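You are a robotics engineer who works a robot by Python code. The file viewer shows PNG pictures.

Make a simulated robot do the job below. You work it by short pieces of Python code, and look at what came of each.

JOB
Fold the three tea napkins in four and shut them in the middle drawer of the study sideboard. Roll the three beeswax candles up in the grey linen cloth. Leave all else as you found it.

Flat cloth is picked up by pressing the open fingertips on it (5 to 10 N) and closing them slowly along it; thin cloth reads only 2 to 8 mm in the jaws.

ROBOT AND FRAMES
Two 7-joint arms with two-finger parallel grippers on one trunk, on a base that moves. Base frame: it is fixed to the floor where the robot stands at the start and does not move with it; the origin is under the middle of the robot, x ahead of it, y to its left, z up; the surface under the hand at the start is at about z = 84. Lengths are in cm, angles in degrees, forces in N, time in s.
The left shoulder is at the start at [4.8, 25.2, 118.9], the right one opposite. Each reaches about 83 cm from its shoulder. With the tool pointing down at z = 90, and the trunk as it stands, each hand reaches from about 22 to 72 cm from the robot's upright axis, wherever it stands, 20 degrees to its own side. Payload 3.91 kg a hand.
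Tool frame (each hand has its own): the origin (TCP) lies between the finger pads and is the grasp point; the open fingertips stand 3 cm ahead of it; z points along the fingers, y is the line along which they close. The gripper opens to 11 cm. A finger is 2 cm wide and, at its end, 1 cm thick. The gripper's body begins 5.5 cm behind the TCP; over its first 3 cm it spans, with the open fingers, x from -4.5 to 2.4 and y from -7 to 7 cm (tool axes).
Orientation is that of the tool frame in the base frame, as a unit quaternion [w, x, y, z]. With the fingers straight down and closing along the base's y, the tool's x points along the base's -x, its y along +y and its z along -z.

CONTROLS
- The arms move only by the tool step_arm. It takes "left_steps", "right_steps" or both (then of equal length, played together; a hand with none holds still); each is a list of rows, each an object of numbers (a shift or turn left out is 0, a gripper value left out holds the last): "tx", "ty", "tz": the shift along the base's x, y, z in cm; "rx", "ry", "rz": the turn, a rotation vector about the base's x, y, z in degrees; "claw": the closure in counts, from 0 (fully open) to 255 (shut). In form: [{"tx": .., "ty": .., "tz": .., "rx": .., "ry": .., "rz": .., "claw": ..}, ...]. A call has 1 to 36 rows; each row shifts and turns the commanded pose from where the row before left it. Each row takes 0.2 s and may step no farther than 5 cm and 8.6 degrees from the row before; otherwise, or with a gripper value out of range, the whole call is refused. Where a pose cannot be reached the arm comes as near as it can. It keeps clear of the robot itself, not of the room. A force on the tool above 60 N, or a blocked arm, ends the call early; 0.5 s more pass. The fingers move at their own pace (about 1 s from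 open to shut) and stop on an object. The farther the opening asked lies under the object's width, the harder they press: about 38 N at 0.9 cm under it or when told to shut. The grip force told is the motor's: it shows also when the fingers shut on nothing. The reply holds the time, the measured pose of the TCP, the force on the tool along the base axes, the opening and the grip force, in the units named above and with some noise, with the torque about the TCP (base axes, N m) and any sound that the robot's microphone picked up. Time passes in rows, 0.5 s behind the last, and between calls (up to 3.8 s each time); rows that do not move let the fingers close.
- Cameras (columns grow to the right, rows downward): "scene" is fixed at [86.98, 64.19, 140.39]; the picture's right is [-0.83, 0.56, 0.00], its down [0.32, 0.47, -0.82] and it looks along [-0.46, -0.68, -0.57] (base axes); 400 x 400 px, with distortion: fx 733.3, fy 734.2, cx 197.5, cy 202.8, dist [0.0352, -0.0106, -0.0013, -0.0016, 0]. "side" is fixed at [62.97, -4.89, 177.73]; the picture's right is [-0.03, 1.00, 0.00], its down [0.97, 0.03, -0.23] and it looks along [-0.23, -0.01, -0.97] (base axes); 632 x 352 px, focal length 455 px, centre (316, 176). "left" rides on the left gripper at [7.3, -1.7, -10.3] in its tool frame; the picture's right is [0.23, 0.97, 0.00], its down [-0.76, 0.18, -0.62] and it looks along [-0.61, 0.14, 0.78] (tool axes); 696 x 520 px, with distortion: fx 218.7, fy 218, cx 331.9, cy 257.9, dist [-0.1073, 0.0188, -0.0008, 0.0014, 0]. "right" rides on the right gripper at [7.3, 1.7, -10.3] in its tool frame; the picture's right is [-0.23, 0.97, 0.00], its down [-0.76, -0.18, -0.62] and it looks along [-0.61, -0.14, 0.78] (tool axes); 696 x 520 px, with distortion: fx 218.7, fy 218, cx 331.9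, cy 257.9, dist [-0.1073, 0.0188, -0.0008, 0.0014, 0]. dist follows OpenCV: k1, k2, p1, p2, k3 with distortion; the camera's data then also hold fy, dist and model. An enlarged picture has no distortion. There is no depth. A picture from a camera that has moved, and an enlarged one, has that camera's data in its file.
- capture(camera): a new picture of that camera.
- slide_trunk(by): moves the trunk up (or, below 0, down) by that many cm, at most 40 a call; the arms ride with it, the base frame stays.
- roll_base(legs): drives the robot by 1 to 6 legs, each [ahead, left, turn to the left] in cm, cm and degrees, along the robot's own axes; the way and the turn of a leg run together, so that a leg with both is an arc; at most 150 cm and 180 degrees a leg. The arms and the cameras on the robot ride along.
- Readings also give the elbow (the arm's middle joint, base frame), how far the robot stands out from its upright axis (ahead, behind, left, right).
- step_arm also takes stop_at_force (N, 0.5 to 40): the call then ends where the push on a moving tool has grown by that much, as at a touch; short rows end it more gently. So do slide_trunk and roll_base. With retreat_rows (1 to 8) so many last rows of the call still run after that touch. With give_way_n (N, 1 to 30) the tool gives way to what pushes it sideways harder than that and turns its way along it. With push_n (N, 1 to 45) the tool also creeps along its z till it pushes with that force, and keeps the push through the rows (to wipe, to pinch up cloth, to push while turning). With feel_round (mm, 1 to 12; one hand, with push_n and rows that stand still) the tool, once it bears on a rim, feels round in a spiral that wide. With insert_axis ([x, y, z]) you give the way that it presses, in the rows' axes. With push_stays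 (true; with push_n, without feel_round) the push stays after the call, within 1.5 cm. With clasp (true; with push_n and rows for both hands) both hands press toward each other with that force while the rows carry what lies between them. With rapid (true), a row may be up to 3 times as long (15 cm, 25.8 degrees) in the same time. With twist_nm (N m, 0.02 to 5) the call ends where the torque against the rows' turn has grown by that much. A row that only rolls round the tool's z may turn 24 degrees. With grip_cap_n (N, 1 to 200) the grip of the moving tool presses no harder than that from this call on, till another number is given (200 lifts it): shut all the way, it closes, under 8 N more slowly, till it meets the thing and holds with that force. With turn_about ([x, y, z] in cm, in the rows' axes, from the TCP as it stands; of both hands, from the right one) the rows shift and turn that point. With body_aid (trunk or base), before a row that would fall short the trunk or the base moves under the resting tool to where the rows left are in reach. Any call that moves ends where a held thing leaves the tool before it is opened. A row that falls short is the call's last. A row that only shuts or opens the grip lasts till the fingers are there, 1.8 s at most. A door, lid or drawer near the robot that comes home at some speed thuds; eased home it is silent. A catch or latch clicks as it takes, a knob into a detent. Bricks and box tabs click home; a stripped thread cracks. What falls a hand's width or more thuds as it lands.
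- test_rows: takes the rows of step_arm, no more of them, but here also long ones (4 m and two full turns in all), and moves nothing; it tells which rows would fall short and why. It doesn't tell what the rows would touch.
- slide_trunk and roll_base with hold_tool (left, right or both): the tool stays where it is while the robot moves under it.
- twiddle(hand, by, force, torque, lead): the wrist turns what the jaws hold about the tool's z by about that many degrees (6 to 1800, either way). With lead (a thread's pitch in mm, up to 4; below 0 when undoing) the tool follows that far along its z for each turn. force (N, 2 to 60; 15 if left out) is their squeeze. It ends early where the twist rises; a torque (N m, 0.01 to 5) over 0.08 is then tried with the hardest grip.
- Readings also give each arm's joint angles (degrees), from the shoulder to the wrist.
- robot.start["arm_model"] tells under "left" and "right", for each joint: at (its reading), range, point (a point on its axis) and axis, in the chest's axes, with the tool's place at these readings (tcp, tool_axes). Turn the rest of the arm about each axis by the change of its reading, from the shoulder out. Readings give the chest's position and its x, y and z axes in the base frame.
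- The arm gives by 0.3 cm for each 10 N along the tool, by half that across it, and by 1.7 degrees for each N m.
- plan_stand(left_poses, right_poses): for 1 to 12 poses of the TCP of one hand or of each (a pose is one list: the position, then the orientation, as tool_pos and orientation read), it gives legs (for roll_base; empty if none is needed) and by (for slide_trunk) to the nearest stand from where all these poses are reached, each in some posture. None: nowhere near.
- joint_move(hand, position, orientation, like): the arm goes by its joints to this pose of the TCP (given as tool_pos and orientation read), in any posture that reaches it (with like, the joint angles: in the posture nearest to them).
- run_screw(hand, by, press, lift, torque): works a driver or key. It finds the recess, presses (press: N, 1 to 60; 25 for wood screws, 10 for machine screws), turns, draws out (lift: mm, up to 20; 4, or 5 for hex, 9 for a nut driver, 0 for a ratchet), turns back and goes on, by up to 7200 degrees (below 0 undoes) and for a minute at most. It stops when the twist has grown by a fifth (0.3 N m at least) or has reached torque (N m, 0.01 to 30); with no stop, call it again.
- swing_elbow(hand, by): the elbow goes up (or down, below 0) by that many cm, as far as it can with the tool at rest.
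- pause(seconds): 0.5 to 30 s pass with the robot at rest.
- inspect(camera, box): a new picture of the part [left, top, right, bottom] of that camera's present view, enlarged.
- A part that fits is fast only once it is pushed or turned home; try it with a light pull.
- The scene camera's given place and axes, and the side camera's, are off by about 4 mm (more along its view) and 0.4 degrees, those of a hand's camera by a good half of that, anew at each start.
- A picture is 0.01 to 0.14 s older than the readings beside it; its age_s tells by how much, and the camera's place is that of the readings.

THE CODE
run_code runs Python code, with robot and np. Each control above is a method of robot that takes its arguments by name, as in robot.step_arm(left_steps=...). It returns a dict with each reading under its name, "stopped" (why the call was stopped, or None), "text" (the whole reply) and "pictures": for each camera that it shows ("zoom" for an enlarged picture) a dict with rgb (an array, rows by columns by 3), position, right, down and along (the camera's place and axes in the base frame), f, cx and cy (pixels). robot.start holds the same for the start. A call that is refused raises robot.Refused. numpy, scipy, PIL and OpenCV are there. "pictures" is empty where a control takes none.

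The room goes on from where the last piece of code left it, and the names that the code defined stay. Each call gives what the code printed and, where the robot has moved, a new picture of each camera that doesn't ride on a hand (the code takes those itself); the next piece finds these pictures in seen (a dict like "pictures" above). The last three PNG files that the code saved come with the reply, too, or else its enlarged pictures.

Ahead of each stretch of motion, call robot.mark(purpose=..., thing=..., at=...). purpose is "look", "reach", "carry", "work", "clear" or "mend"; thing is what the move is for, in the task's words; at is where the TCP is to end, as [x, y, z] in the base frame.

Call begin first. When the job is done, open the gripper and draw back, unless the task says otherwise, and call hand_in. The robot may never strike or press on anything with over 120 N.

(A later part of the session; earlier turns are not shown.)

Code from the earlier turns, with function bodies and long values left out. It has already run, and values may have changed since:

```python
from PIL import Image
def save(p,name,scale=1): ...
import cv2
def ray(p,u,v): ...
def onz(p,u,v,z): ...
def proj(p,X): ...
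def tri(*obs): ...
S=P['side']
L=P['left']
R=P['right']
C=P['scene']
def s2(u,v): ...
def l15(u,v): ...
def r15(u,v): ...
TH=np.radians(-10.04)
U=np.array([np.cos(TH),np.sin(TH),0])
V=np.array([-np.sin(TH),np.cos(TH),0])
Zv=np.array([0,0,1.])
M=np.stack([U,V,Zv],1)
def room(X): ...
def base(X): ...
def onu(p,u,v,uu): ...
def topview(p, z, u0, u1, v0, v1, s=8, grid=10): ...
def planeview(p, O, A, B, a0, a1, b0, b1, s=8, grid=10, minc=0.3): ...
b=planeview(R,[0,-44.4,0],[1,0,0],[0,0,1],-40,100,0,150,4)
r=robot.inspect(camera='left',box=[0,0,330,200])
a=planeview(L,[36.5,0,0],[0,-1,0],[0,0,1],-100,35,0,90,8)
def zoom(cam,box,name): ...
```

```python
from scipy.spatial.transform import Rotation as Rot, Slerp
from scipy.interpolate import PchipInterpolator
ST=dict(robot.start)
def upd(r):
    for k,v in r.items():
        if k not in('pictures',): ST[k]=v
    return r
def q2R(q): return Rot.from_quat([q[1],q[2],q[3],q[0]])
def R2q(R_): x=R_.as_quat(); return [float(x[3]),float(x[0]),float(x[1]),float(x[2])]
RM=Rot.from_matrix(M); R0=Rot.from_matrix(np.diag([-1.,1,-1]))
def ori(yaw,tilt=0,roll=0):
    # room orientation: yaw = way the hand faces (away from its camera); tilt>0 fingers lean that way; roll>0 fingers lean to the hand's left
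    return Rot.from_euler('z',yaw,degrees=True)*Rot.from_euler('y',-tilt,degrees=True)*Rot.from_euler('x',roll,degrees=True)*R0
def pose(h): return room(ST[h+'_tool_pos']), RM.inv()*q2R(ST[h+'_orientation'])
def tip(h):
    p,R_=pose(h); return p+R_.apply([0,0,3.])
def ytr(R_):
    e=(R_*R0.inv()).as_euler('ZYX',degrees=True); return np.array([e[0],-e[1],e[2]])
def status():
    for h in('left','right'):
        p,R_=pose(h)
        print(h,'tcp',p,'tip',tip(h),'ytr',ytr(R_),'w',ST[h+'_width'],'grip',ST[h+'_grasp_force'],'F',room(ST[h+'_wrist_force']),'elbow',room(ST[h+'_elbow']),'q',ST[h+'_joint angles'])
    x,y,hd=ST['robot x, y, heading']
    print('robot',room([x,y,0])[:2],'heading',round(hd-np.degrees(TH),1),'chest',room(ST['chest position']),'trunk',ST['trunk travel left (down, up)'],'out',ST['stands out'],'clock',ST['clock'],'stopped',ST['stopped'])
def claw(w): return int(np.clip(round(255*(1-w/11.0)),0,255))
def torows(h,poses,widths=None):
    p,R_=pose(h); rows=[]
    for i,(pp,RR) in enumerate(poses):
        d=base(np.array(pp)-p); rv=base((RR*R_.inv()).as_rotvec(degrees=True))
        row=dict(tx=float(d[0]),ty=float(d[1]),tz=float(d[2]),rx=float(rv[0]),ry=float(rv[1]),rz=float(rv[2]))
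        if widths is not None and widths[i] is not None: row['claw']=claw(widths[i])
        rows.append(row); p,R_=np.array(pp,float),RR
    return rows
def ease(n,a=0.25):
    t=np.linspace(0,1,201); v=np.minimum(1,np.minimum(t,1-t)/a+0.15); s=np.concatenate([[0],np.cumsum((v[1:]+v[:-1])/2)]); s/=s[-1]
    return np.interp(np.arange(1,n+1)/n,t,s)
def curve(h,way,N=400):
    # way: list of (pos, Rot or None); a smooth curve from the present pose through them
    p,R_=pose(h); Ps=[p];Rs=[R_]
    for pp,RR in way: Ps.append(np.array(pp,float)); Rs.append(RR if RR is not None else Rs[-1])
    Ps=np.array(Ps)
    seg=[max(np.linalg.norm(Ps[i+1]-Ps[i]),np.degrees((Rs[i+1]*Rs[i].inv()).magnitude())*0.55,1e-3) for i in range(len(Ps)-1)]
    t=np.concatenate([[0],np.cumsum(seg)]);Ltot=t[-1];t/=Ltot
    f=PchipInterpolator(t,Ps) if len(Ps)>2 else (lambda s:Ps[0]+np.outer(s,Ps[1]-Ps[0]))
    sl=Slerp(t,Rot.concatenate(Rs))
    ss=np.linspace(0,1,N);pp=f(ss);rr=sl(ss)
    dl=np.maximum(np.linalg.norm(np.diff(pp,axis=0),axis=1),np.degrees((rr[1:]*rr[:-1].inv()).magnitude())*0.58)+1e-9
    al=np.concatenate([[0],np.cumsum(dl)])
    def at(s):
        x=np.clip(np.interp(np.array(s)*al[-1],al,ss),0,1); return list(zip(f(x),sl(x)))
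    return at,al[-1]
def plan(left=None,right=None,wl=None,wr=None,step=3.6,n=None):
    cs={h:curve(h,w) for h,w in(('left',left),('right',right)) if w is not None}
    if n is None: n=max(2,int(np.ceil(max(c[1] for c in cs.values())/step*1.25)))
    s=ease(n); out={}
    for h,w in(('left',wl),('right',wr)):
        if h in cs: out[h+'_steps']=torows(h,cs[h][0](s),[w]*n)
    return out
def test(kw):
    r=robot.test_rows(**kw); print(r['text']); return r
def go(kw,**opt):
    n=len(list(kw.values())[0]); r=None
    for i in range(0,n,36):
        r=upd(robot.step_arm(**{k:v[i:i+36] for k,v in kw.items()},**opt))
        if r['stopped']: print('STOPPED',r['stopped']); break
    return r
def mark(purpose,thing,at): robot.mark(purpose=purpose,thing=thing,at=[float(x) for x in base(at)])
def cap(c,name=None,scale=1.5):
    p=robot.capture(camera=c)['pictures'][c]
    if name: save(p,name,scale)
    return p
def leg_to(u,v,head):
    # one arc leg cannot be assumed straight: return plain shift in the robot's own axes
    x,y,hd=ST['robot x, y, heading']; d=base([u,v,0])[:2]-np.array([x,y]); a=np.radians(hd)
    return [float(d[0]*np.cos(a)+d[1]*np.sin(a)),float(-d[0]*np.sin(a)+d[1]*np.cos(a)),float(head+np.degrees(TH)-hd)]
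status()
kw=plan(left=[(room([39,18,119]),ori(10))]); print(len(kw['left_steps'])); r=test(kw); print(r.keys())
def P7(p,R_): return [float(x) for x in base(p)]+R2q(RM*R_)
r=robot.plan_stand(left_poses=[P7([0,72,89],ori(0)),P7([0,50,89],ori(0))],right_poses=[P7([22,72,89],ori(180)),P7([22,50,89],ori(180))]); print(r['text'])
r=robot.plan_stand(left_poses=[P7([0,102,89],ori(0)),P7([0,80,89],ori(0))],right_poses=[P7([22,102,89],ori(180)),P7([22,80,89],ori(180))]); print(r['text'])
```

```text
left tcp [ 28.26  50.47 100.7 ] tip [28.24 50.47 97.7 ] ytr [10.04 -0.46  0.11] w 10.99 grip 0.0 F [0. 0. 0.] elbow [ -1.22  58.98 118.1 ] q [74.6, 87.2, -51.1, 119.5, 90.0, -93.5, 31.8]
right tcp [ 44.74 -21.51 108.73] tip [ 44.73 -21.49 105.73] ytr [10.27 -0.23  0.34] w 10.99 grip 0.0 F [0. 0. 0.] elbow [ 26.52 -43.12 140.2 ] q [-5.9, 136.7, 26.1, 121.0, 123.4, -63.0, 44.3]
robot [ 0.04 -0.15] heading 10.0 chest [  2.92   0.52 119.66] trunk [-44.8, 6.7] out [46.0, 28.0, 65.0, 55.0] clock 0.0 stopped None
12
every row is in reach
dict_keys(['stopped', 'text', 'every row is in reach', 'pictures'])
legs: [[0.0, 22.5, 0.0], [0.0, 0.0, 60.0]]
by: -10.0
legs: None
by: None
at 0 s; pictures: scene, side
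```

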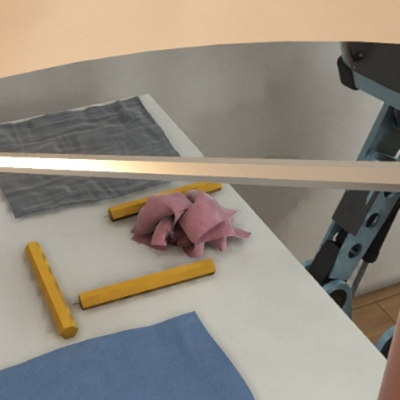

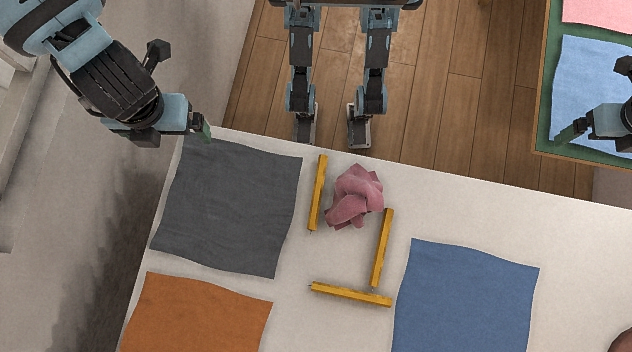

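```python
tgt=room([38,22,119])
mark('reach','tea napkins',tgt)
r=go(plan(left=[(tgt,ori(10))]))
print(r['text']); status()
L1=cap('left','l.png')
S1=cap('side')
Image.fromarray(topview(S1,86,-30,40,30,80,12)).save('t1.png')
```

```text
clock: 2.7
left_tool_pos: [37.99, 22.01, 119.08]
left_orientation: [0.001, -0.002, 1.0, 0.002]
left_wrist_force: [0.2, -0.6, 0.0]
left_wrist_torque: [0.08, 0.02, 0.0]
left_width: 10.99
left_grasp_force: 0.1
left_joint angles: [130.7, 49.9, -77.8, 117.6, 114.8, -107.6, 73.1]
left_elbow: [26.89, 48.8, 127.6]
right_tool_pos: [40.3, -28.96, 108.8]
right_orientation: [-0.001, -0.002, 1.0, 0.003]
right_wrist_force: [0.0, 0.1, -0.1]
right_wrist_torque: [0.01, -0.01, 0.0]
right_width: 10.99
right_grasp_force: 0.2
right_joint angles: [-5.9, 136.8, 26.0, 121.0, 123.4, -62.9, 44.3]
right_elbow: [18.59, -46.99, 140.17]
left joints allow a turn about the tool's z of: [240.0, -100.0]
trunk travel left (down, up): [-44.8, 6.7]
robot x, y, heading: [0.01, -0.15, -0.0]
stands out: [46.0, 28.0, 56.0, 55.0]
chest position: [2.94, -0.0, 119.74]
chest axes: [[0.9342, 0.0, -0.3567], [0.0, 1.0, 0.0], [0.3567, 0.0, 0.9342]]
left tcp [ 33.57  28.3  119.08] tip [ 33.57  28.31 116.08] ytr [10.27  0.12  0.23] w 10.99 grip 0.1 F [ 0.3  -0.56  0.  ] elbow [ 17.97  52.74 127.6 ] q [130.7, 49.9, -77.8, 117.6, 114.8, -107.6, 73.1]
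right tcp [ 44.73 -21.49 108.8 ] tip [ 44.72 -21.47 105.8 ] ytr [10.27 -0.11  0.34] w 10.99 grip 0.2 F [-0.02  0.1  -0.1 ] elbow [ 26.5  -43.03 140.17] q [-5.9, 136.8, 26.0, 121.0, 123.4, -62.9, 44.3]
robot [ 0.04 -0.15] heading 10.0 chest [  2.89   0.51 119.74] trunk [-44.8, 6.7] out [46.0, 28.0, 56.0, 55.0] clock 2.7 stopped None
at 3 s; pictures: scene, side, l.png, t1.png
```

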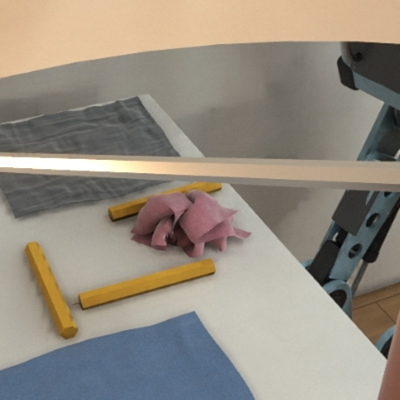

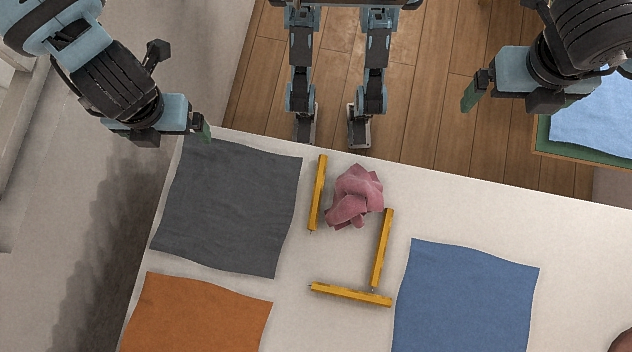

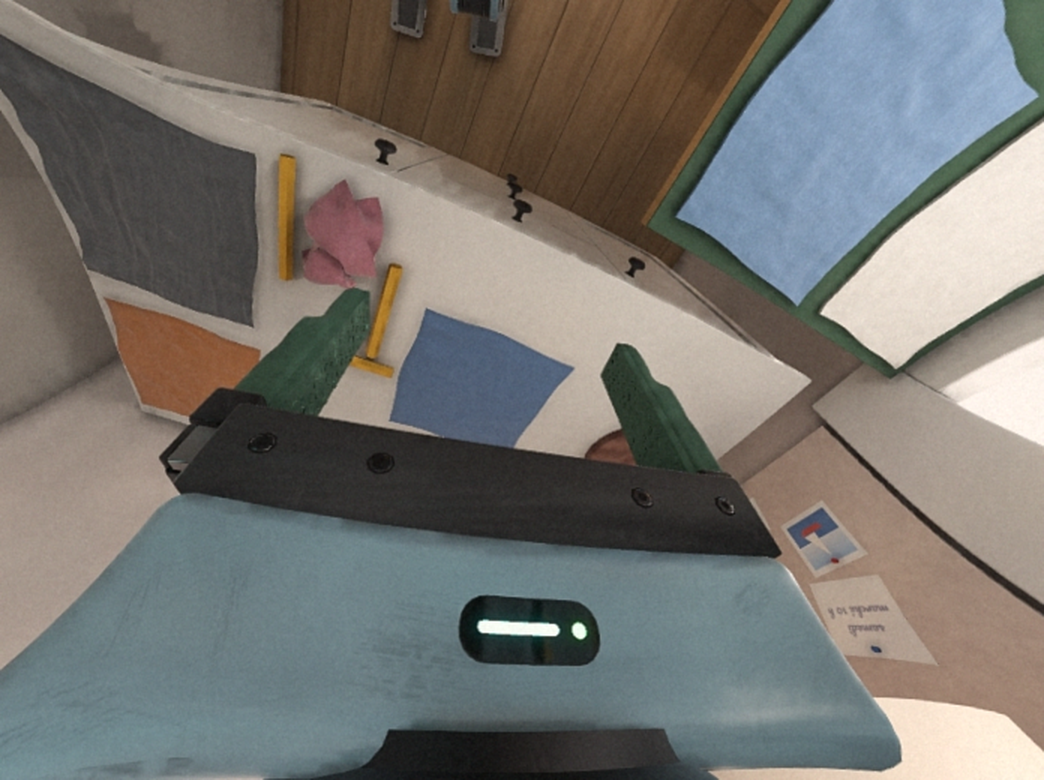

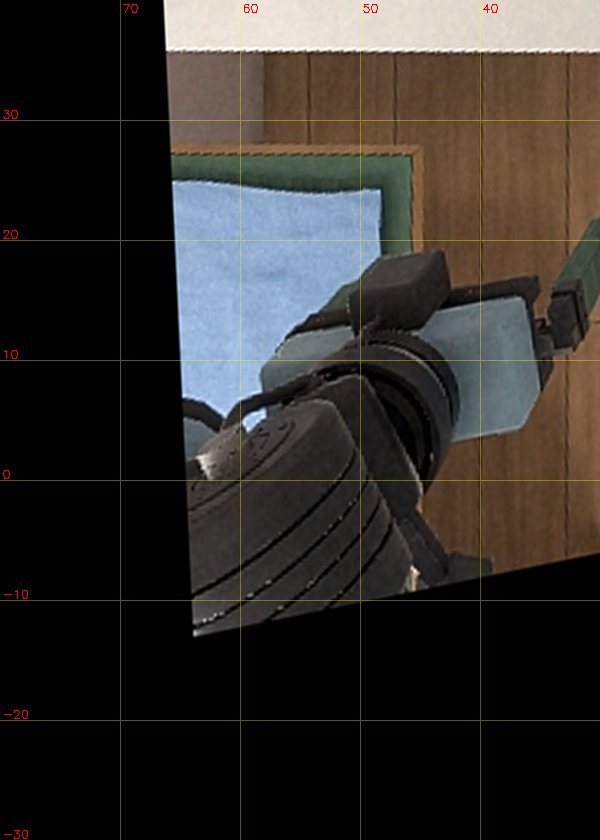

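```python
a=topview(L1,84,-10,110,20,130,6)
Image.fromarray(a).save('t1.png')
def l1(u,v): return (L1,u/1.5-1/6,v/1.5-1/6)
for z in (84,88,92,96,100): print(z,[room(onz(*l1(*q),z)) for q in [(585,455),(600,437),(622,431)]],[room(onz(*s2(*q),z)) for q in [(1217,703),(1235,672),(1263,655)]])
print('blue nap corners',[(room(x[0]),x[1]) for x in [tri(l1(677,216),l15(481,199)),tri(l1(797,306),l15(744,346)),tri(l1(819,314),l15(782,356)),tri(l1(897,369),l15(904,429)),tri(l1(891,378),l15(895,438)),tri(l1(811,380),l15(780,439)),tri(l1(813,407),l15(787,466))]])
print('knobs',[(room(x[0]),x[1]) for x in [tri(l1(385,146),l15(131,121)),tri(l1(521,206),l15(341,202)),tri(l1(514,184),l15(396,180)),tri(l1(636,262),l15(520,275))]])
b=planeview(L1,[0,107,0],[1,0,0],[0,0,1],-20,110,0,160,4)
Image.fromarray(b).save('w.png')
Zd=zoom('left',[540,420,696,520],'z1.png')
```

```text
84 [array([69.99, 64.55, 84.  ]), array([63.92, 64.25, 84.  ]), array([60.68, 67.43, 84.  ])] [array([64.19, 64.39, 84.  ]), array([60.96, 65.95, 84.  ]), array([58.8 , 68.56, 84.  ])]
88 [array([66.17, 61.09, 88.  ]), array([60.63, 60.81, 88.  ]), array([57.68, 63.72, 88.  ])] [array([64.14, 61.91, 88.  ]), array([61.04, 63.4 , 88.  ]), array([58.97, 65.89, 88.  ])]
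92 [array([62.35, 57.62, 92.  ]), array([57.35, 57.37, 92.  ]), array([54.68, 60.  , 92.  ])] [array([64.08, 59.42, 92.  ]), array([61.12, 60.85, 92.  ]), array([59.15, 63.23, 92.  ])]
96 [array([58.53, 54.16, 96.  ]), array([54.06, 53.94, 96.  ]), array([51.68, 56.28, 96.  ])] [array([64.02, 56.94, 96.  ]), array([61.2 , 58.29, 96.  ]), array([59.32, 60.57, 96.  ])]
100 [array([ 54.71,  50.7 , 100.  ]), array([ 50.78,  50.5 , 100.  ]), array([ 48.68,  52.56, 100.  ])] [array([ 63.97,  54.45, 100.  ]), array([ 61.28,  55.74, 100.  ]), array([ 59.49,  57.91, 100.  ])]
blue nap corners [(array([24.7 , 47.79, 87.78]), [0.04, 0.04]), (array([25.92, 73.7 , 86.92]), [0.09, 0.09]), (array([25.15, 79.14, 86.3 ]), [0.13, 0.13]), (array([ 25.43, 104.6 ,  86.63]), [0.13, 0.13]), (array([ 27.14, 108.02,  85.5 ]), [0.12, 0.12]), (array([35.03, 95.69, 82.95]), [0.16, 0.16]), (array([ 40.3 , 107.69,  80.39]), [0.21, 0.21])]
knobs [(array([33.56,  9.57, 69.72]), [0.31, 0.31]), (array([33.75, 32.67, 68.84]), [0.18, 0.18]), (array([33.45, 32.42, 42.62]), [0.12, 0.12]), (array([33.51, 55.84, 69.74]), [0.1, 0.1])]
at 3 s; pictures: t1.png, w.png, z1.png
```

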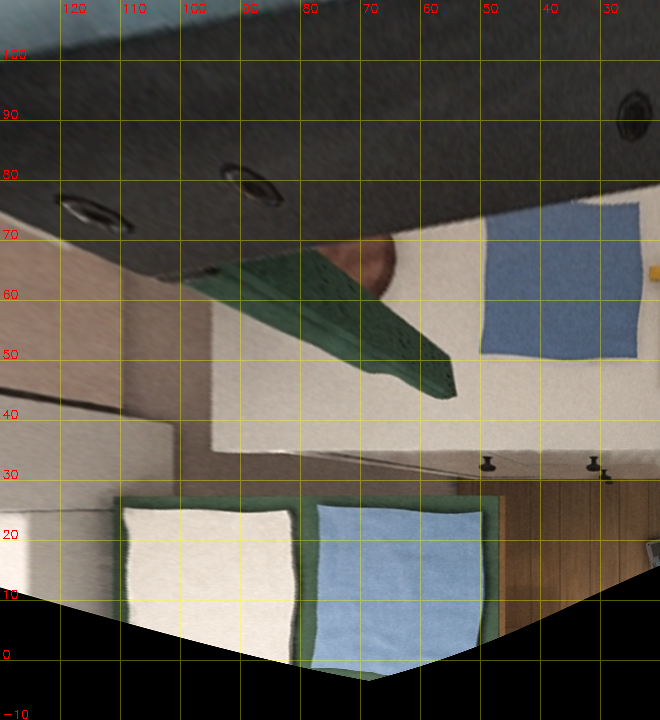

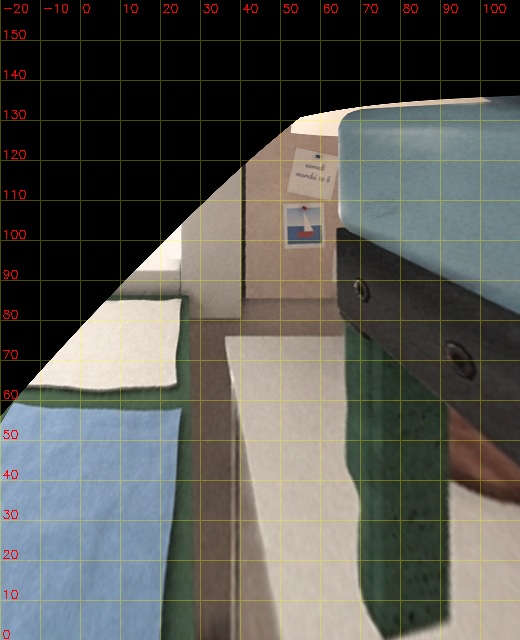

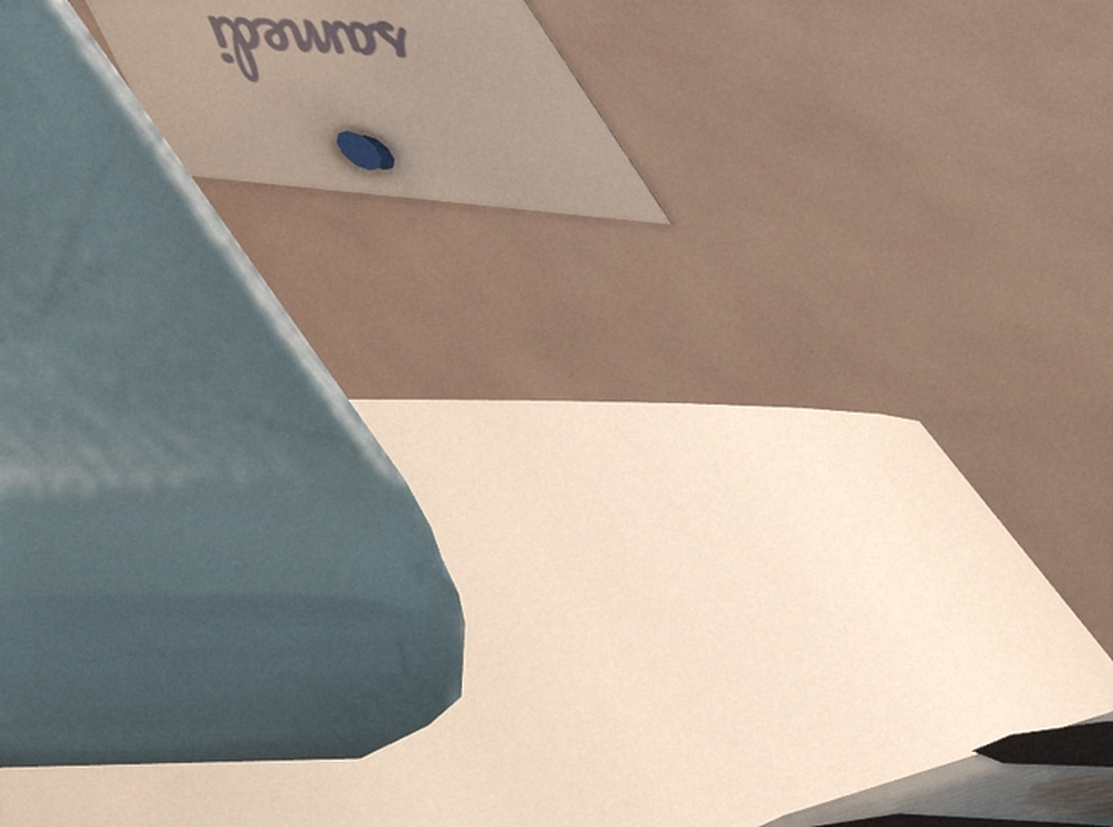

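```python
def arc_to(u,v,head):
    a,l,t=leg_to(u,v,head); h=np.radians(t)/2
    k=1 if abs(h)<1e-6 else h/np.sin(h)
    return [float(k*(a*np.cos(h)+l*np.sin(h))),float(k*(-a*np.sin(h)+l*np.cos(h))),float(t)]
def ride(h,u,v,head):
    x,y,hd=ST['robot x, y, heading']; c=room([x,y,0]); p,_=pose(h)
    return Rot.from_euler('z',head-(hd-np.degrees(TH)),degrees=True).apply(p-c)+np.array([u,v,0])
lg=arc_to(-5,11,58); print(lg)
mark('reach','tea napkins',ride('left',-5,11,58))
r=upd(robot.roll_base(legs=[lg])); status()
L2=cap('left','l.png'); R2=cap('right','r.png')
Image.fromarray(topview(L2,86.5,-90,50,20,130,7)).save('t1.png')
```

```text
[2.12336912528366, 12.415085772961323, 47.96]
left tcp [ -3.49  55.03 118.98] tip [ -3.49  55.04 115.98] ytr [58.35  0.09  0.21] w 10.99 grip 0.1 F [ 0.05 -0.3   0.  ] elbow [-32.11  59.72 127.6 ] q [130.6, 49.9, -77.8, 117.6, 114.7, -107.6, 73.1]
right tcp [ 40.96  30.04 108.74] tip [ 40.94  30.04 105.74] ytr [58.2  -0.12  0.3 ] w 10.99 grip 0.0 F [ 0.1   0.02 -0.1 ] elbow [ 44.82   2.05 140.2 ] q [-6.0, 136.8, 26.0, 121.0, 123.4, -62.9, 44.3]
robot [-4.96 10.87] heading 57.8 chest [ -3.4   13.65 119.72] trunk [-44.8, 6.6] out [46.0, 28.0, 56.0, 55.0] clock 5.6 stopped None
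at 6 s; pictures: scene, side, l.png, r.png, t1.png
```

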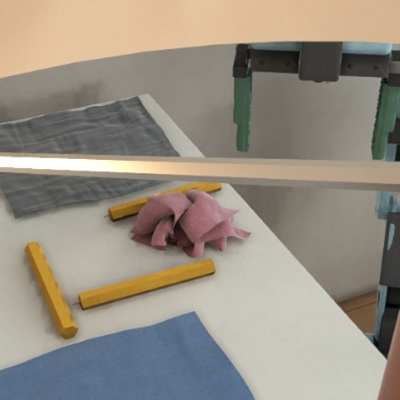

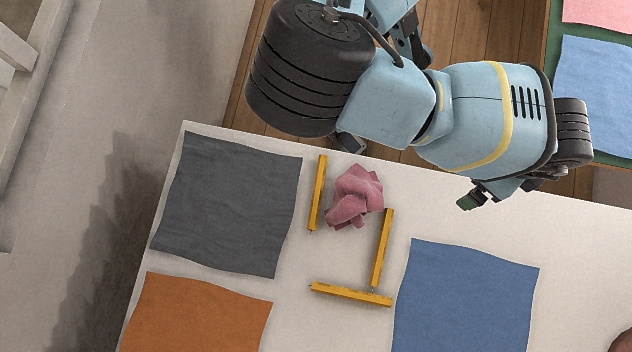

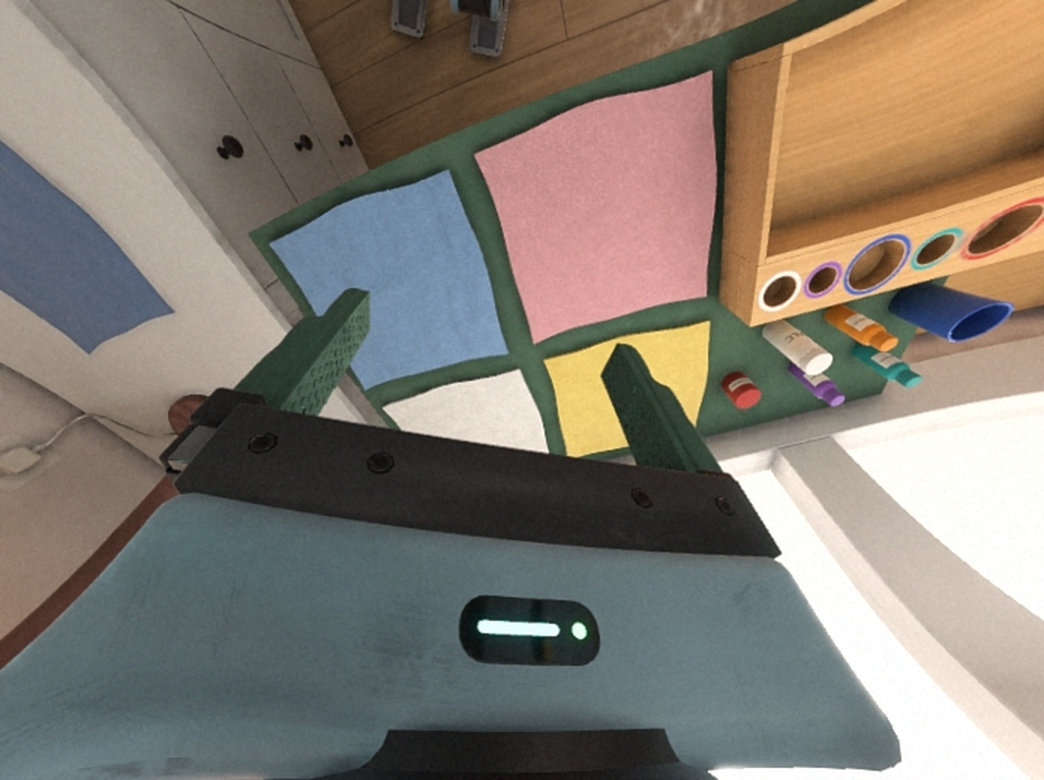

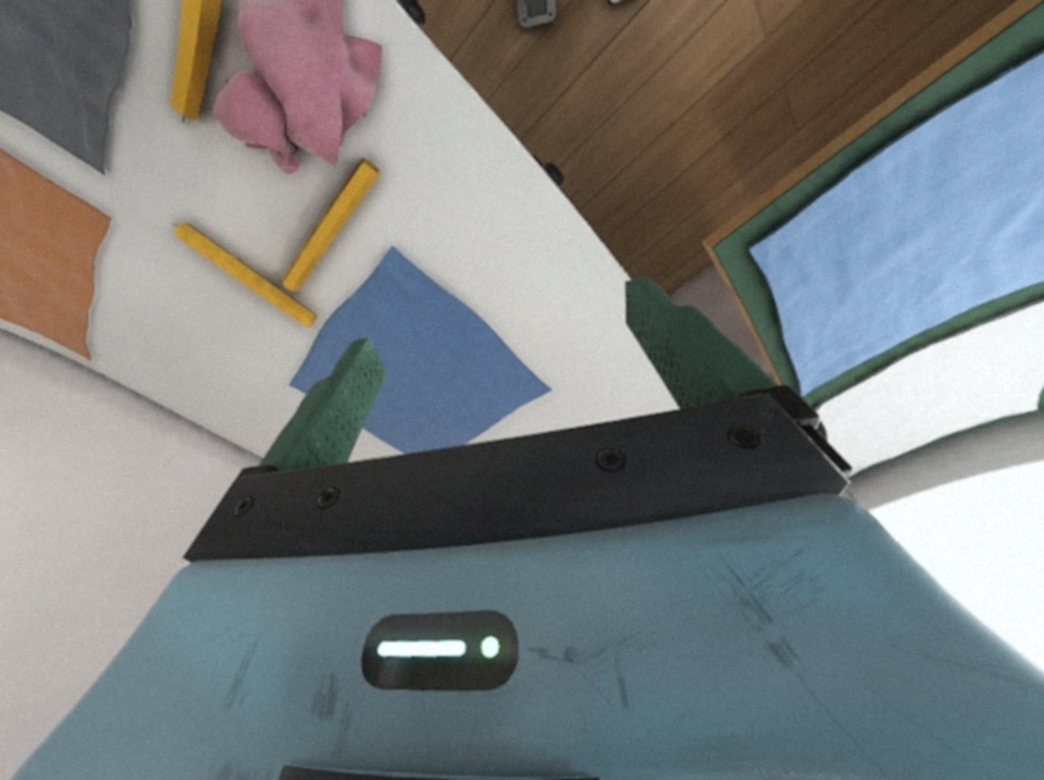

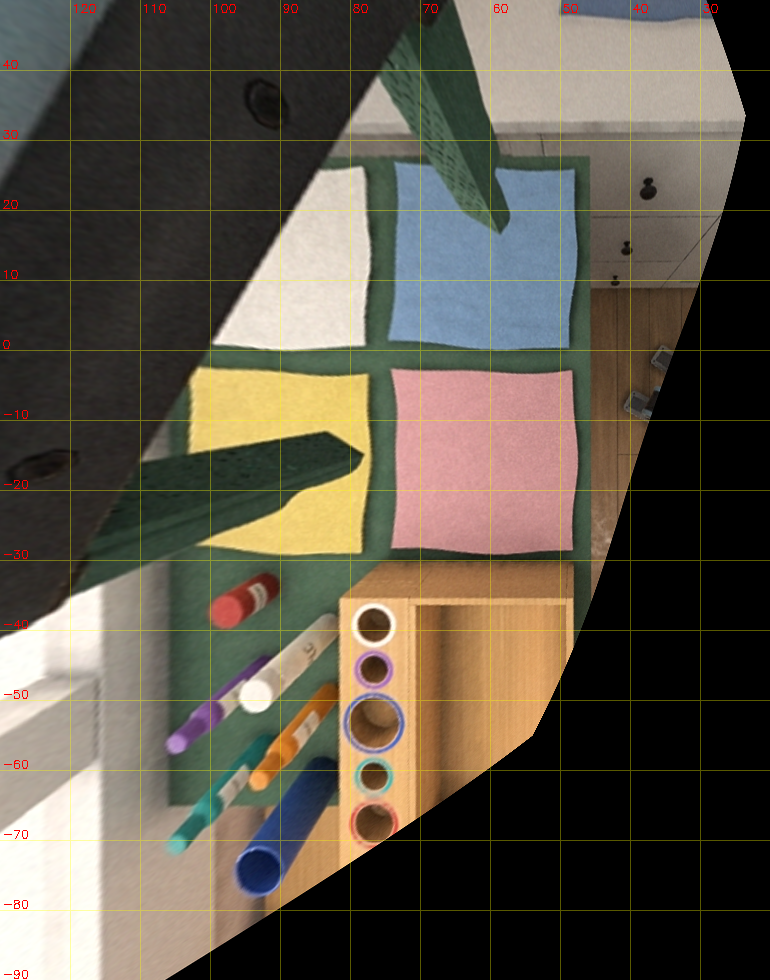

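```python
Za=zoom('left',[160,30,500,310],'z1.png')
Zb=zoom('side',[100,230,330,352],'z2.png')
Zc=zoom('side',[370,215,600,352],'z3.png')
```

```text
at 6 s; pictures: z1.png, z2.png, z3.png
```

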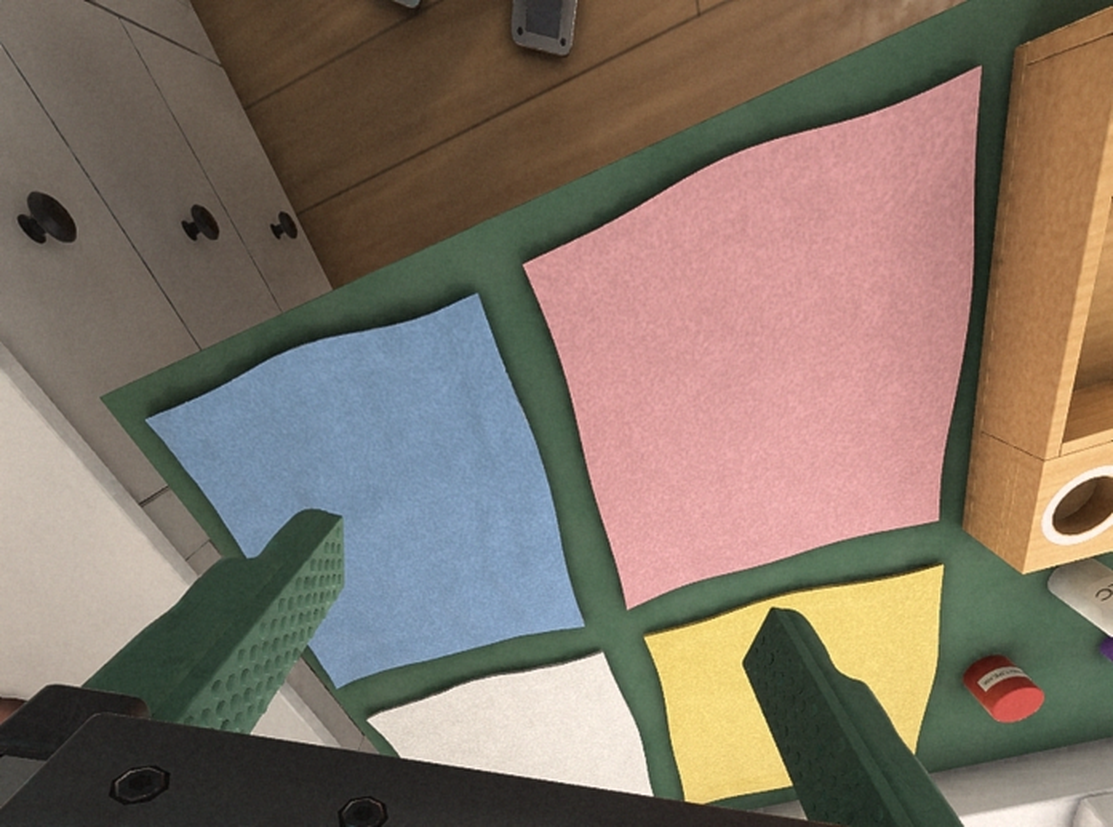

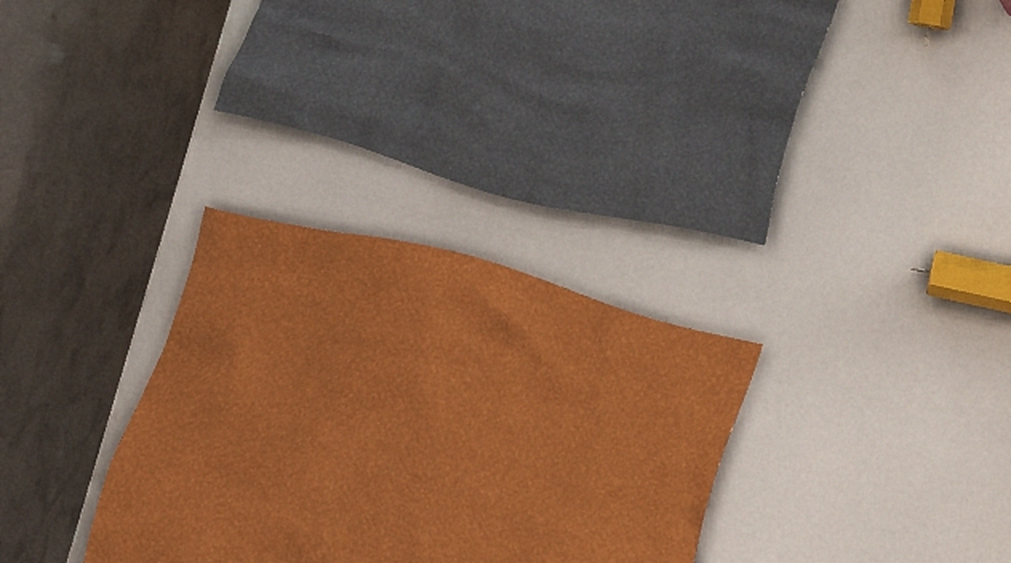

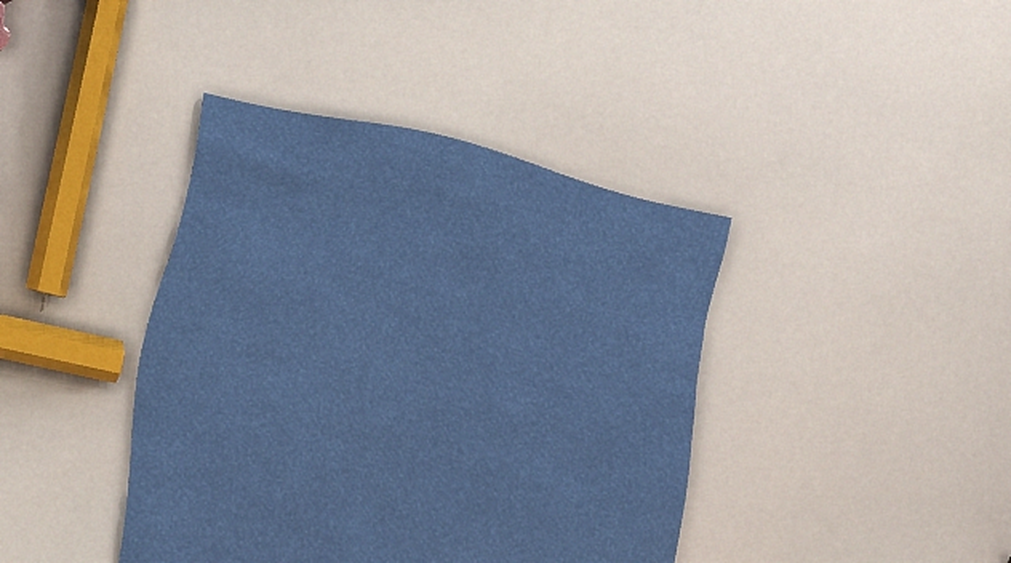

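```python
Za=zoom('left',[290,160,450,280],'z1.png')
Zb=zoom('side',[520,0,632,63],'z2.png')
Zc=zoom('right',[0,0,280,260],'z3.png')
```

```text
at 6 s; pictures: z1.png, z2.png, z3.png
```

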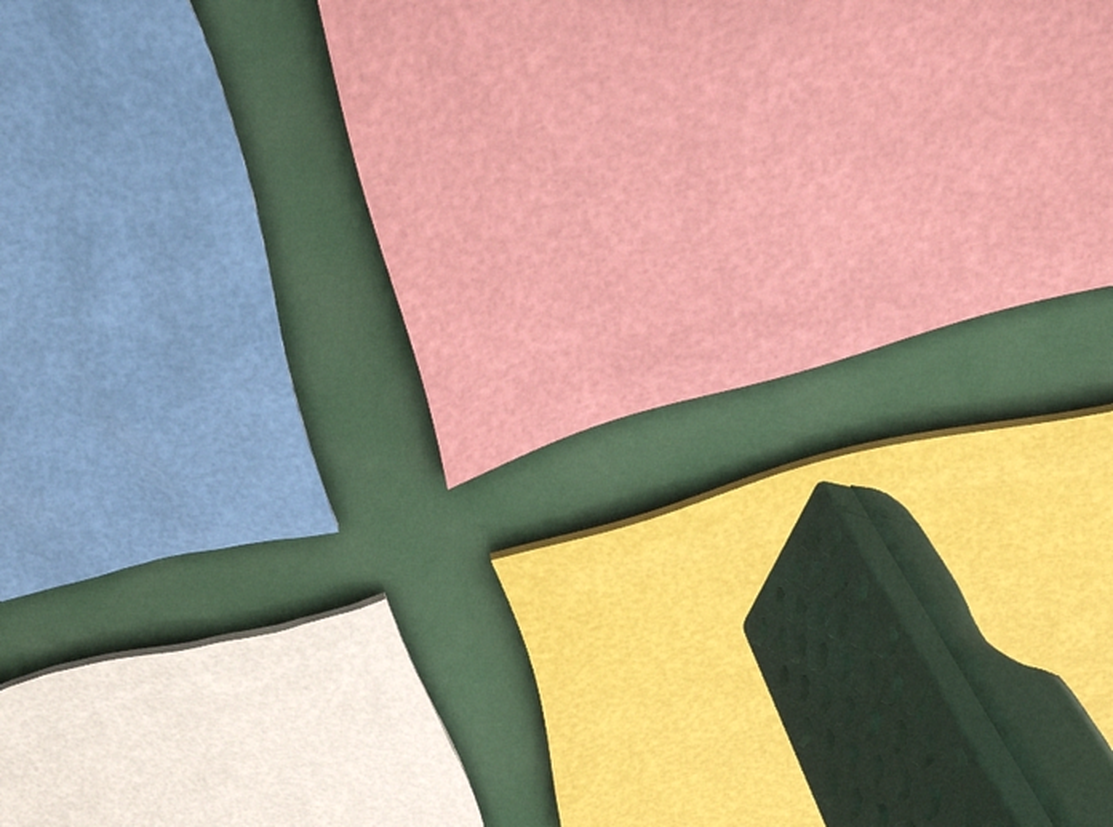

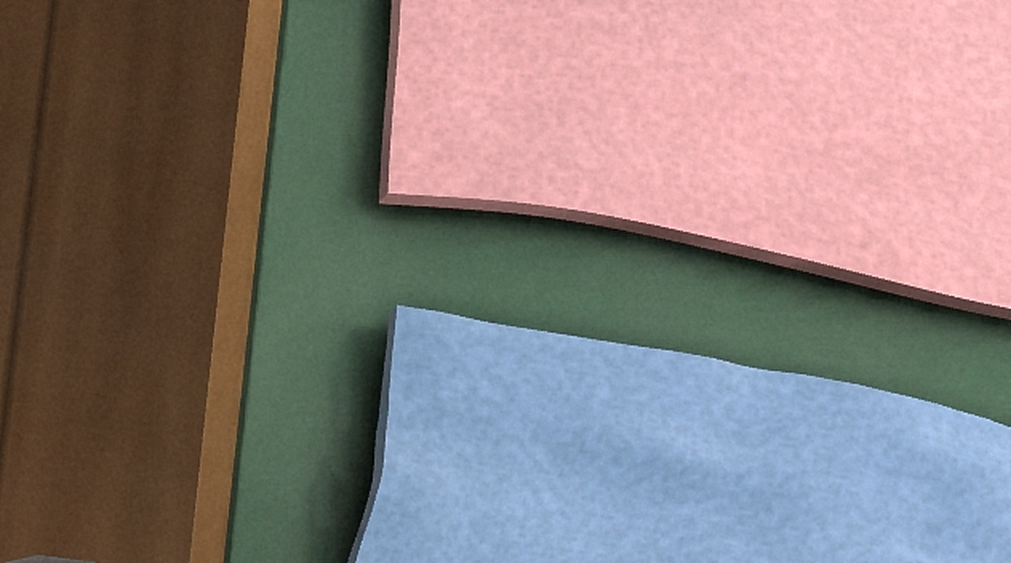

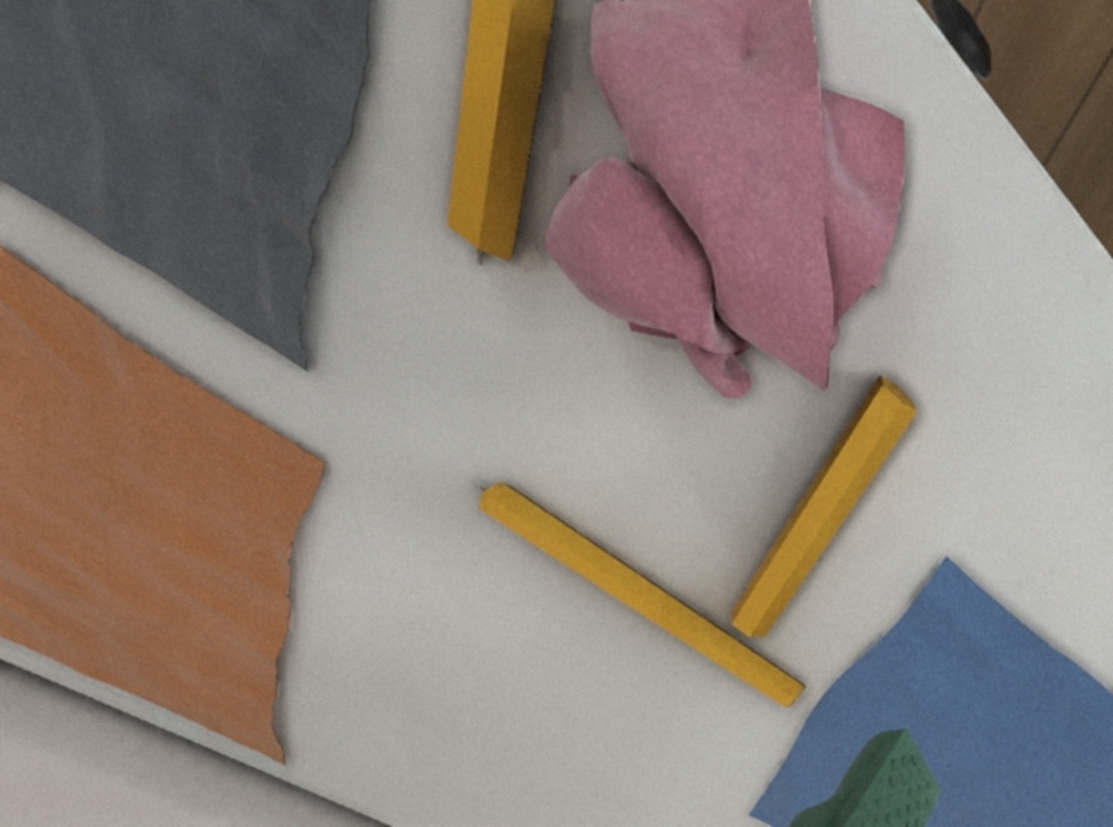

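```python
from scipy.optimize import least_squares
rimC=[(0,77),(60,65),(120,55),(200,46),(280,42),(340,41.5),(399,42)]
rimL=[(400/1.6,400/1.6),(600/1.6,401/1.6),(800/1.6,407/1.6),(880/1.6,413/1.6)]
def res(x):
    c=x[:2];rad=x[2];z=x[3];out=[]
    for q in rimC: out.append(np.linalg.norm(room(onz(C,*q,z))[:2]-c)-rad)
    o,d=ray(Zd,918/1.6,421/1.6);o=room(o);d=room(d);dd=d[:2]/np.linalg.norm(d[:2]);w=c-o[:2]
    out.append(abs(w[0]*dd[1]-w[1]*dd[0])-rad); out.append(o[2]+d[2]/np.linalg.norm(d[:2])*(w@dd)-z)
    out+=list(0.2*(c-np.array([67.5,72.5])))
    return out
f=least_squares(res,[67.5,72.5,23,127.5]);print(f.x,f.fun)
Sg=seen['side']
for ll,rr in [((73,47.5),(73,25.5))]:
    r=robot.plan_stand(left_poses=[P7([*ll,87],ori(-90))],right_poses=[P7([*rr,87],ori(90))]); print(r['text'])
x,y,hd=ST['robot x, y, heading']; c=room([x,y,0]); H=hd-np.degrees(TH)
def rel(a,l,z):
    x,y,hd=ST['robot x, y, heading']; c=room([x,y,0]); H=hd-np.degrees(TH)
    return c+Rot.from_euler('z',H,degrees=True).apply([a,l,z])
kw=plan(left=[(rel(43,22,100),ori(H-95))],right=[(rel(43,-3,100),ori(H+85))],wl=4.2,wr=4.2);print(len(kw['left_steps']));test(kw)
```

```text
[ 67.01  74.    23.6  127.59] [ 0.09 -0.01 -0.04 -0.06 -0.1  -0.06  0.14  0.04  0.09 -0.1   0.3 ]
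legs: None
by: None
20
right hand would fall short: row 14, 15, 16, 17, 18, 19, 20 (row 14: joint 2 at its end (1 is at the shoulder); short by 1.4 cm and 4.0 degrees; another posture of the arm reaches the last pose; with body_aid the robot looks for a place from which the rows are in reach)
at 6 s; pictures: scene, side
```

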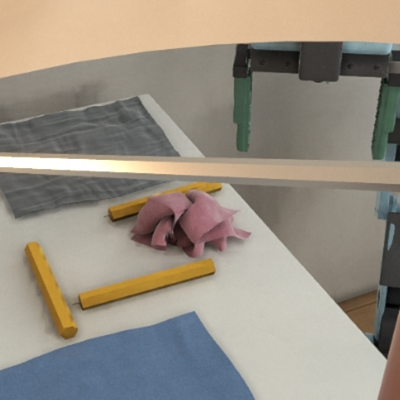

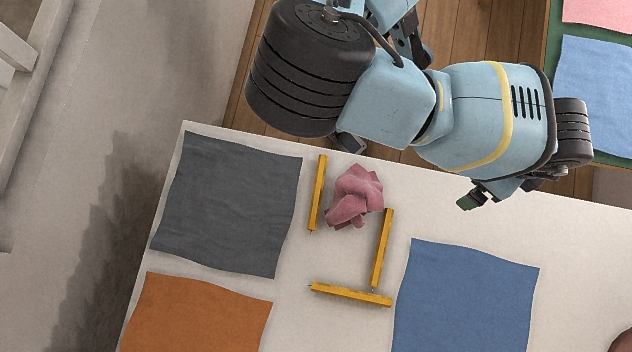

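```python
AM=robot.start['arm_model']
def fkc(h,q):
    m=AM[h]; Rm=np.eye(3); t=np.zeros(3); pts=[]
    for i in range(7):
        p=np.array(m['point'][i]); a=np.array(m['axis'][i]); a=a/np.linalg.norm(a)
        pts.append(Rm@p+t)
        Ri=cv2.Rodrigues(a*np.radians(q[i]-m['at'][i]))[0]
        t=t+Rm@(p-Ri@p); Rm=Rm@Ri
    return Rm@np.array(m['tcp'])+t, Rm@np.array(m['tool_axes']).T, np.array(pts)
def chest_now(): return room(ST['chest position']), M.T@np.array(ST['chest axes']).T
def chest_at(u,v,head,x=2.95,z=119.7,pitch=21):
    Rz=Rot.from_euler('z',head,degrees=True)
    return np.array([u,v,0])+Rz.apply([x,0,z]), (Rz*Rot.from_euler('y',pitch,degrees=True)).as_matrix()
def fk(h,q,ch=None):
    c,A=ch or chest_now(); p,R_,pts=fkc(h,q); return c+A@p, A@R_, c+pts@A.T
for h in('left','right'):
    p,R_,pts=fk(h,ST[h+'_joint angles']); print(h,p,pose(h)[0],pts[3],room(ST[h+'_elbow']))
def ik(h,p,R_,q0,ch=None,wq=0.01,ez=None):
    lo,hi=np.array(AM[h]['range']).T; Rt=R_.as_matrix()
    def f(q):
        pp,RR,pts=fk(h,q,ch)
        o=[pp-p,cv2.Rodrigues(RR@Rt.T)[0].ravel()*30,wq*(q-q0)/10]
        if ez is not None: o.append([0.05*(pts[3][2]-ez)])
        return np.concatenate(o)
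    s=least_squares(f,np.clip(q0,lo+1.1,hi-1.1),bounds=(lo+1,hi-1))
    return s.x,np.linalg.norm(s.fun[:6]),fk(h,s.x,ch)[2]
rng=np.random.default_rng(0)
def ikall(h,p,R_,ez,ch=None,n=25):
    lo,hi=np.array(AM[h]['range']).T; out=[]
    for i in range(n):
        q,e,pts=ik(h,p,R_,rng.uniform(lo,hi),ch,wq=0.0,ez=ez)
        if e<0.3 and not any(np.abs(q-o[0]).max()<8 for o in out): out.append((q,e,pts))
    return out
for h,pp,RR in(('left',rel(43,22,100),ori(H-95)),('right',rel(43,-3,100),ori(H+85))):
    for ez in(112,120):
        for q,e,pts in ikall(h,pp,RR,ez,n=14): print(h,ez,np.round(q),round(e,2),pts[3])
```

```text
left [ -3.51  55.03 118.97] [ -3.49  55.03 118.98] [-32.12  59.76 127.57] [-32.11  59.72 127.6 ]
right [ 40.93  30.04 108.73] [ 40.96  30.04 108.74] [ 44.78   2.07 140.23] [ 44.82   2.05 140.2 ]
left 112 [ 91.  48. -66. 118. -97. 104. 151.] 0.0 [-30.73  60.49 112.  ]
left 112 [-65. 130.  85. 118. -89.  87. 152.] 0.0 [-31.47  61.05 120.42]
left 112 [  91.   48.  -66.  118.   83. -104.  -29.] 0.0 [-30.72  60.49 112.  ]
left 120 [114.  50. -93. 118.  91. -88. -28.] 0.0 [-31.48  61.06 120.  ]
left 120 [114.  50. -94. 118. -89.  88. 152.] 0.0 [-31.48  61.06 120.  ]
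left 120 [-65. 130.  85. 118.  91. -87. -28.] 0.0 [-31.46  61.05 120.45]
left 120 [-65. 130.  85. 118. -89.  87. 152.] 0.0 [-31.47  61.05 120.46]
right 112 [  97.   18.  -74.  105.   80. -104.   -1.] 0.0 [ 42.19  24.89 112.  ]
right 120 [113.  20. -92. 105.  91. -88.   0.] 0.0 [ 43.23  24.86 120.  ]
right 120 [ 143.    9. -127.  105.  -61.   56.  171.] 0.1 [ 36.79  25.1  135.16]
at 6 s; pictures: none, as the robot has not moved
```

```python
for z in (35,40,45,50,55): print(z,onz(*l1(476,14),z),onz(S,373,114,z))
for z in (70,75,80,85,90): print(z,onz(S,421,5,z),onz(S,271,3,z),onz(C,341,58,z))
qL=np.array([91,48,-66,118,83,-104,-29.]);qR=np.array([97,18,-74,105,80,-104,-1.])
for st in [(12,21,8),(14,21,8)]:
    ch=chest_at(*st)
    for h,pp,RR,q0 in(('left',[73,47.5,87],ori(-90),qL),('right',[73,25.5,87],ori(90),qR),('left',[52,47.5,88],ori(-90,0,40),qL),('right',[52,25.5,88],ori(90,0,-40),qR)):
        q,e,pts=ik(h,np.array(pp),RR,q0,ch);print(st,h,pp,np.round(q),round(e,2),pts[3],pts[5])
```

```text
35 [ 9.26 10.58 35.  ] [ 7.95 12.54 35.  ]
40 [10.39 11.09 40.  ] [ 9.87 11.93 40.  ]
45 [11.53 11.61 45.  ] [11.8  11.32 45.  ]
50 [12.67 12.12 50.  ] [13.73 10.71 50.  ]
55 [13.8  12.63 55.  ] [15.66 10.1  55.  ]
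70 [-9.77 21.07 70.  ] [ -9.24 -18.95  70.  ] [-29.81 -47.91  70.  ]
75 [-6.39 19.87 75.  ] [ -5.89 -18.3   75.  ] [-21.51 -39.95  75.  ]
80 [-3.02 18.66 80.  ] [ -2.54 -17.64  80.  ] [-13.22 -31.98  80.  ]
85 [ 0.36 17.46 85.  ] [  0.81 -16.99  85.  ] [ -4.92 -24.02  85.  ]
90 [ 3.74 16.25 90.  ] [  4.17 -16.34  90.  ] [  3.38 -16.06  90.  ]
(12, 21, 8) left [73, 47.5, 87] [ 93.  15. -76.  47.  71. -85. -67.] 0.0 [ 43.75  56.64 109.69] [ 73.    47.5  105.99]
(12, 21, 8) right [73, 25.5, 87] [ 96.   1. -84.  45.  75. -83. -38.] 0.0 [ 51.89   3.43 110.49] [ 72.99  25.5  106.  ]
(12, 21, 8) left [52, 47.5, 88] [ 71.  57. -81. 133.  19. -73. -15.] 0.0 [ 25.74  74.76 105.99] [ 39.79  47.49 102.54]
(12, 21, 8) right [52, 25.5, 88] [  94.   11. -106.  117.   31. -101.   28.] 0.0 [ 51.94  -2.27 108.36] [ 39.78  25.5  102.56]
(14, 21, 8) left [73, 47.5, 87] [ 91.  19. -74.  57.  70. -87. -63.] 0.0 [ 44.52  59.08 108.72] [ 73.    47.5  105.99]
(14, 21, 8) right [73, 25.5, 87] [ 94.   5. -82.  54.  73. -85. -33.] 0.0 [ 53.99   1.45 109.57] [ 72.99  25.5  106.  ]
(14, 21, 8) left [52, 47.5, 88] [ 66.  58. -78. 136.  17. -75. -16.] 0.0 [ 26.2   75.07 105.28] [ 39.79  47.49 102.54]
(14, 21, 8) right [52, 25.5, 88] [  93.    9. -107.  120.   31. -104.   30.] 0.0 [ 53.71  -1.54 107.79] [ 39.78  25.5  102.56]
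at 6 s; pictures: none, as the robot has not moved
```

```python
pR=rel(43,-3,101); RRr=ori(H+82)
qt,e,pts=ik('right',pR,RRr,qR,ez=115); print(qt,e,pts[3])
q0=np.array(ST['right_joint angles'])
for s in np.linspace(0,1,11):
    p,R_,pts=fk('right',q0+s*(qt-q0)); print(round(s,1),p,p+R_[:,2]*3,pts[3],pts[5])
print(pose('left')[0])
```

```text
[102.78  18.94 -79.03 104.89  84.6  -99.94   2.97] 1.8475146392474235e-05 [ 42.8   24.98 114.98]
0.0 [ 40.93  30.04 108.73] [ 40.91  30.04 105.73] [ 44.78   2.07 140.23] [ 41.04  30.04 127.73]
0.1 [ 47.07  25.93 109.81] [ 47.02  26.18 106.82] [ 46.06  -5.28 137.2 ] [ 47.43  24.37 128.75]
0.2 [ 50.61  22.37 108.48] [ 50.38  22.84 105.52] [ 47.05 -10.67 132.06] [ 52.01  19.4  127.19]
0.3 [ 51.68  20.81 105.34] [ 51.2   21.47 102.45] [ 47.94 -13.4  125.6 ] [ 54.77  16.64 123.62]
0.4 [ 50.57  21.92 101.59] [49.76 22.7  98.81] [ 48.83 -13.11 118.86] [ 55.7   16.98 119.21]
0.5 [47.56 25.43 98.45] [46.44 26.22 95.78] [ 49.63  -9.89 112.89] [ 54.68  20.46 115.35]
0.6 [43.   30.41 96.73] [41.65 31.07 94.14] [ 50.14  -4.24 108.63] [ 51.57  26.25 113.18]
0.7 [37.35 35.65 96.6 ] [35.94 36.07 93.98] [ 50.02   3.04 106.69] [ 46.28  32.99 113.16]
0.8 [31.24 40.16 97.64] [30.02 40.32 94.91] [ 48.93  10.98 107.31] [ 38.95  39.16 114.98]
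0.9 [25.38 43.47 99.27] [24.64 43.46 96.36] [ 46.58  18.57 110.26] [ 30.07  43.57 117.68]
1.0 [ 20.47  45.68 101.  ] [20.47 45.68 98.  ] [ 42.8   24.98 114.98] [ 20.46  45.67 120.  ]
[ -3.49  55.03 118.98]
at 6 s; pictures: none, as the robot has not moved
```

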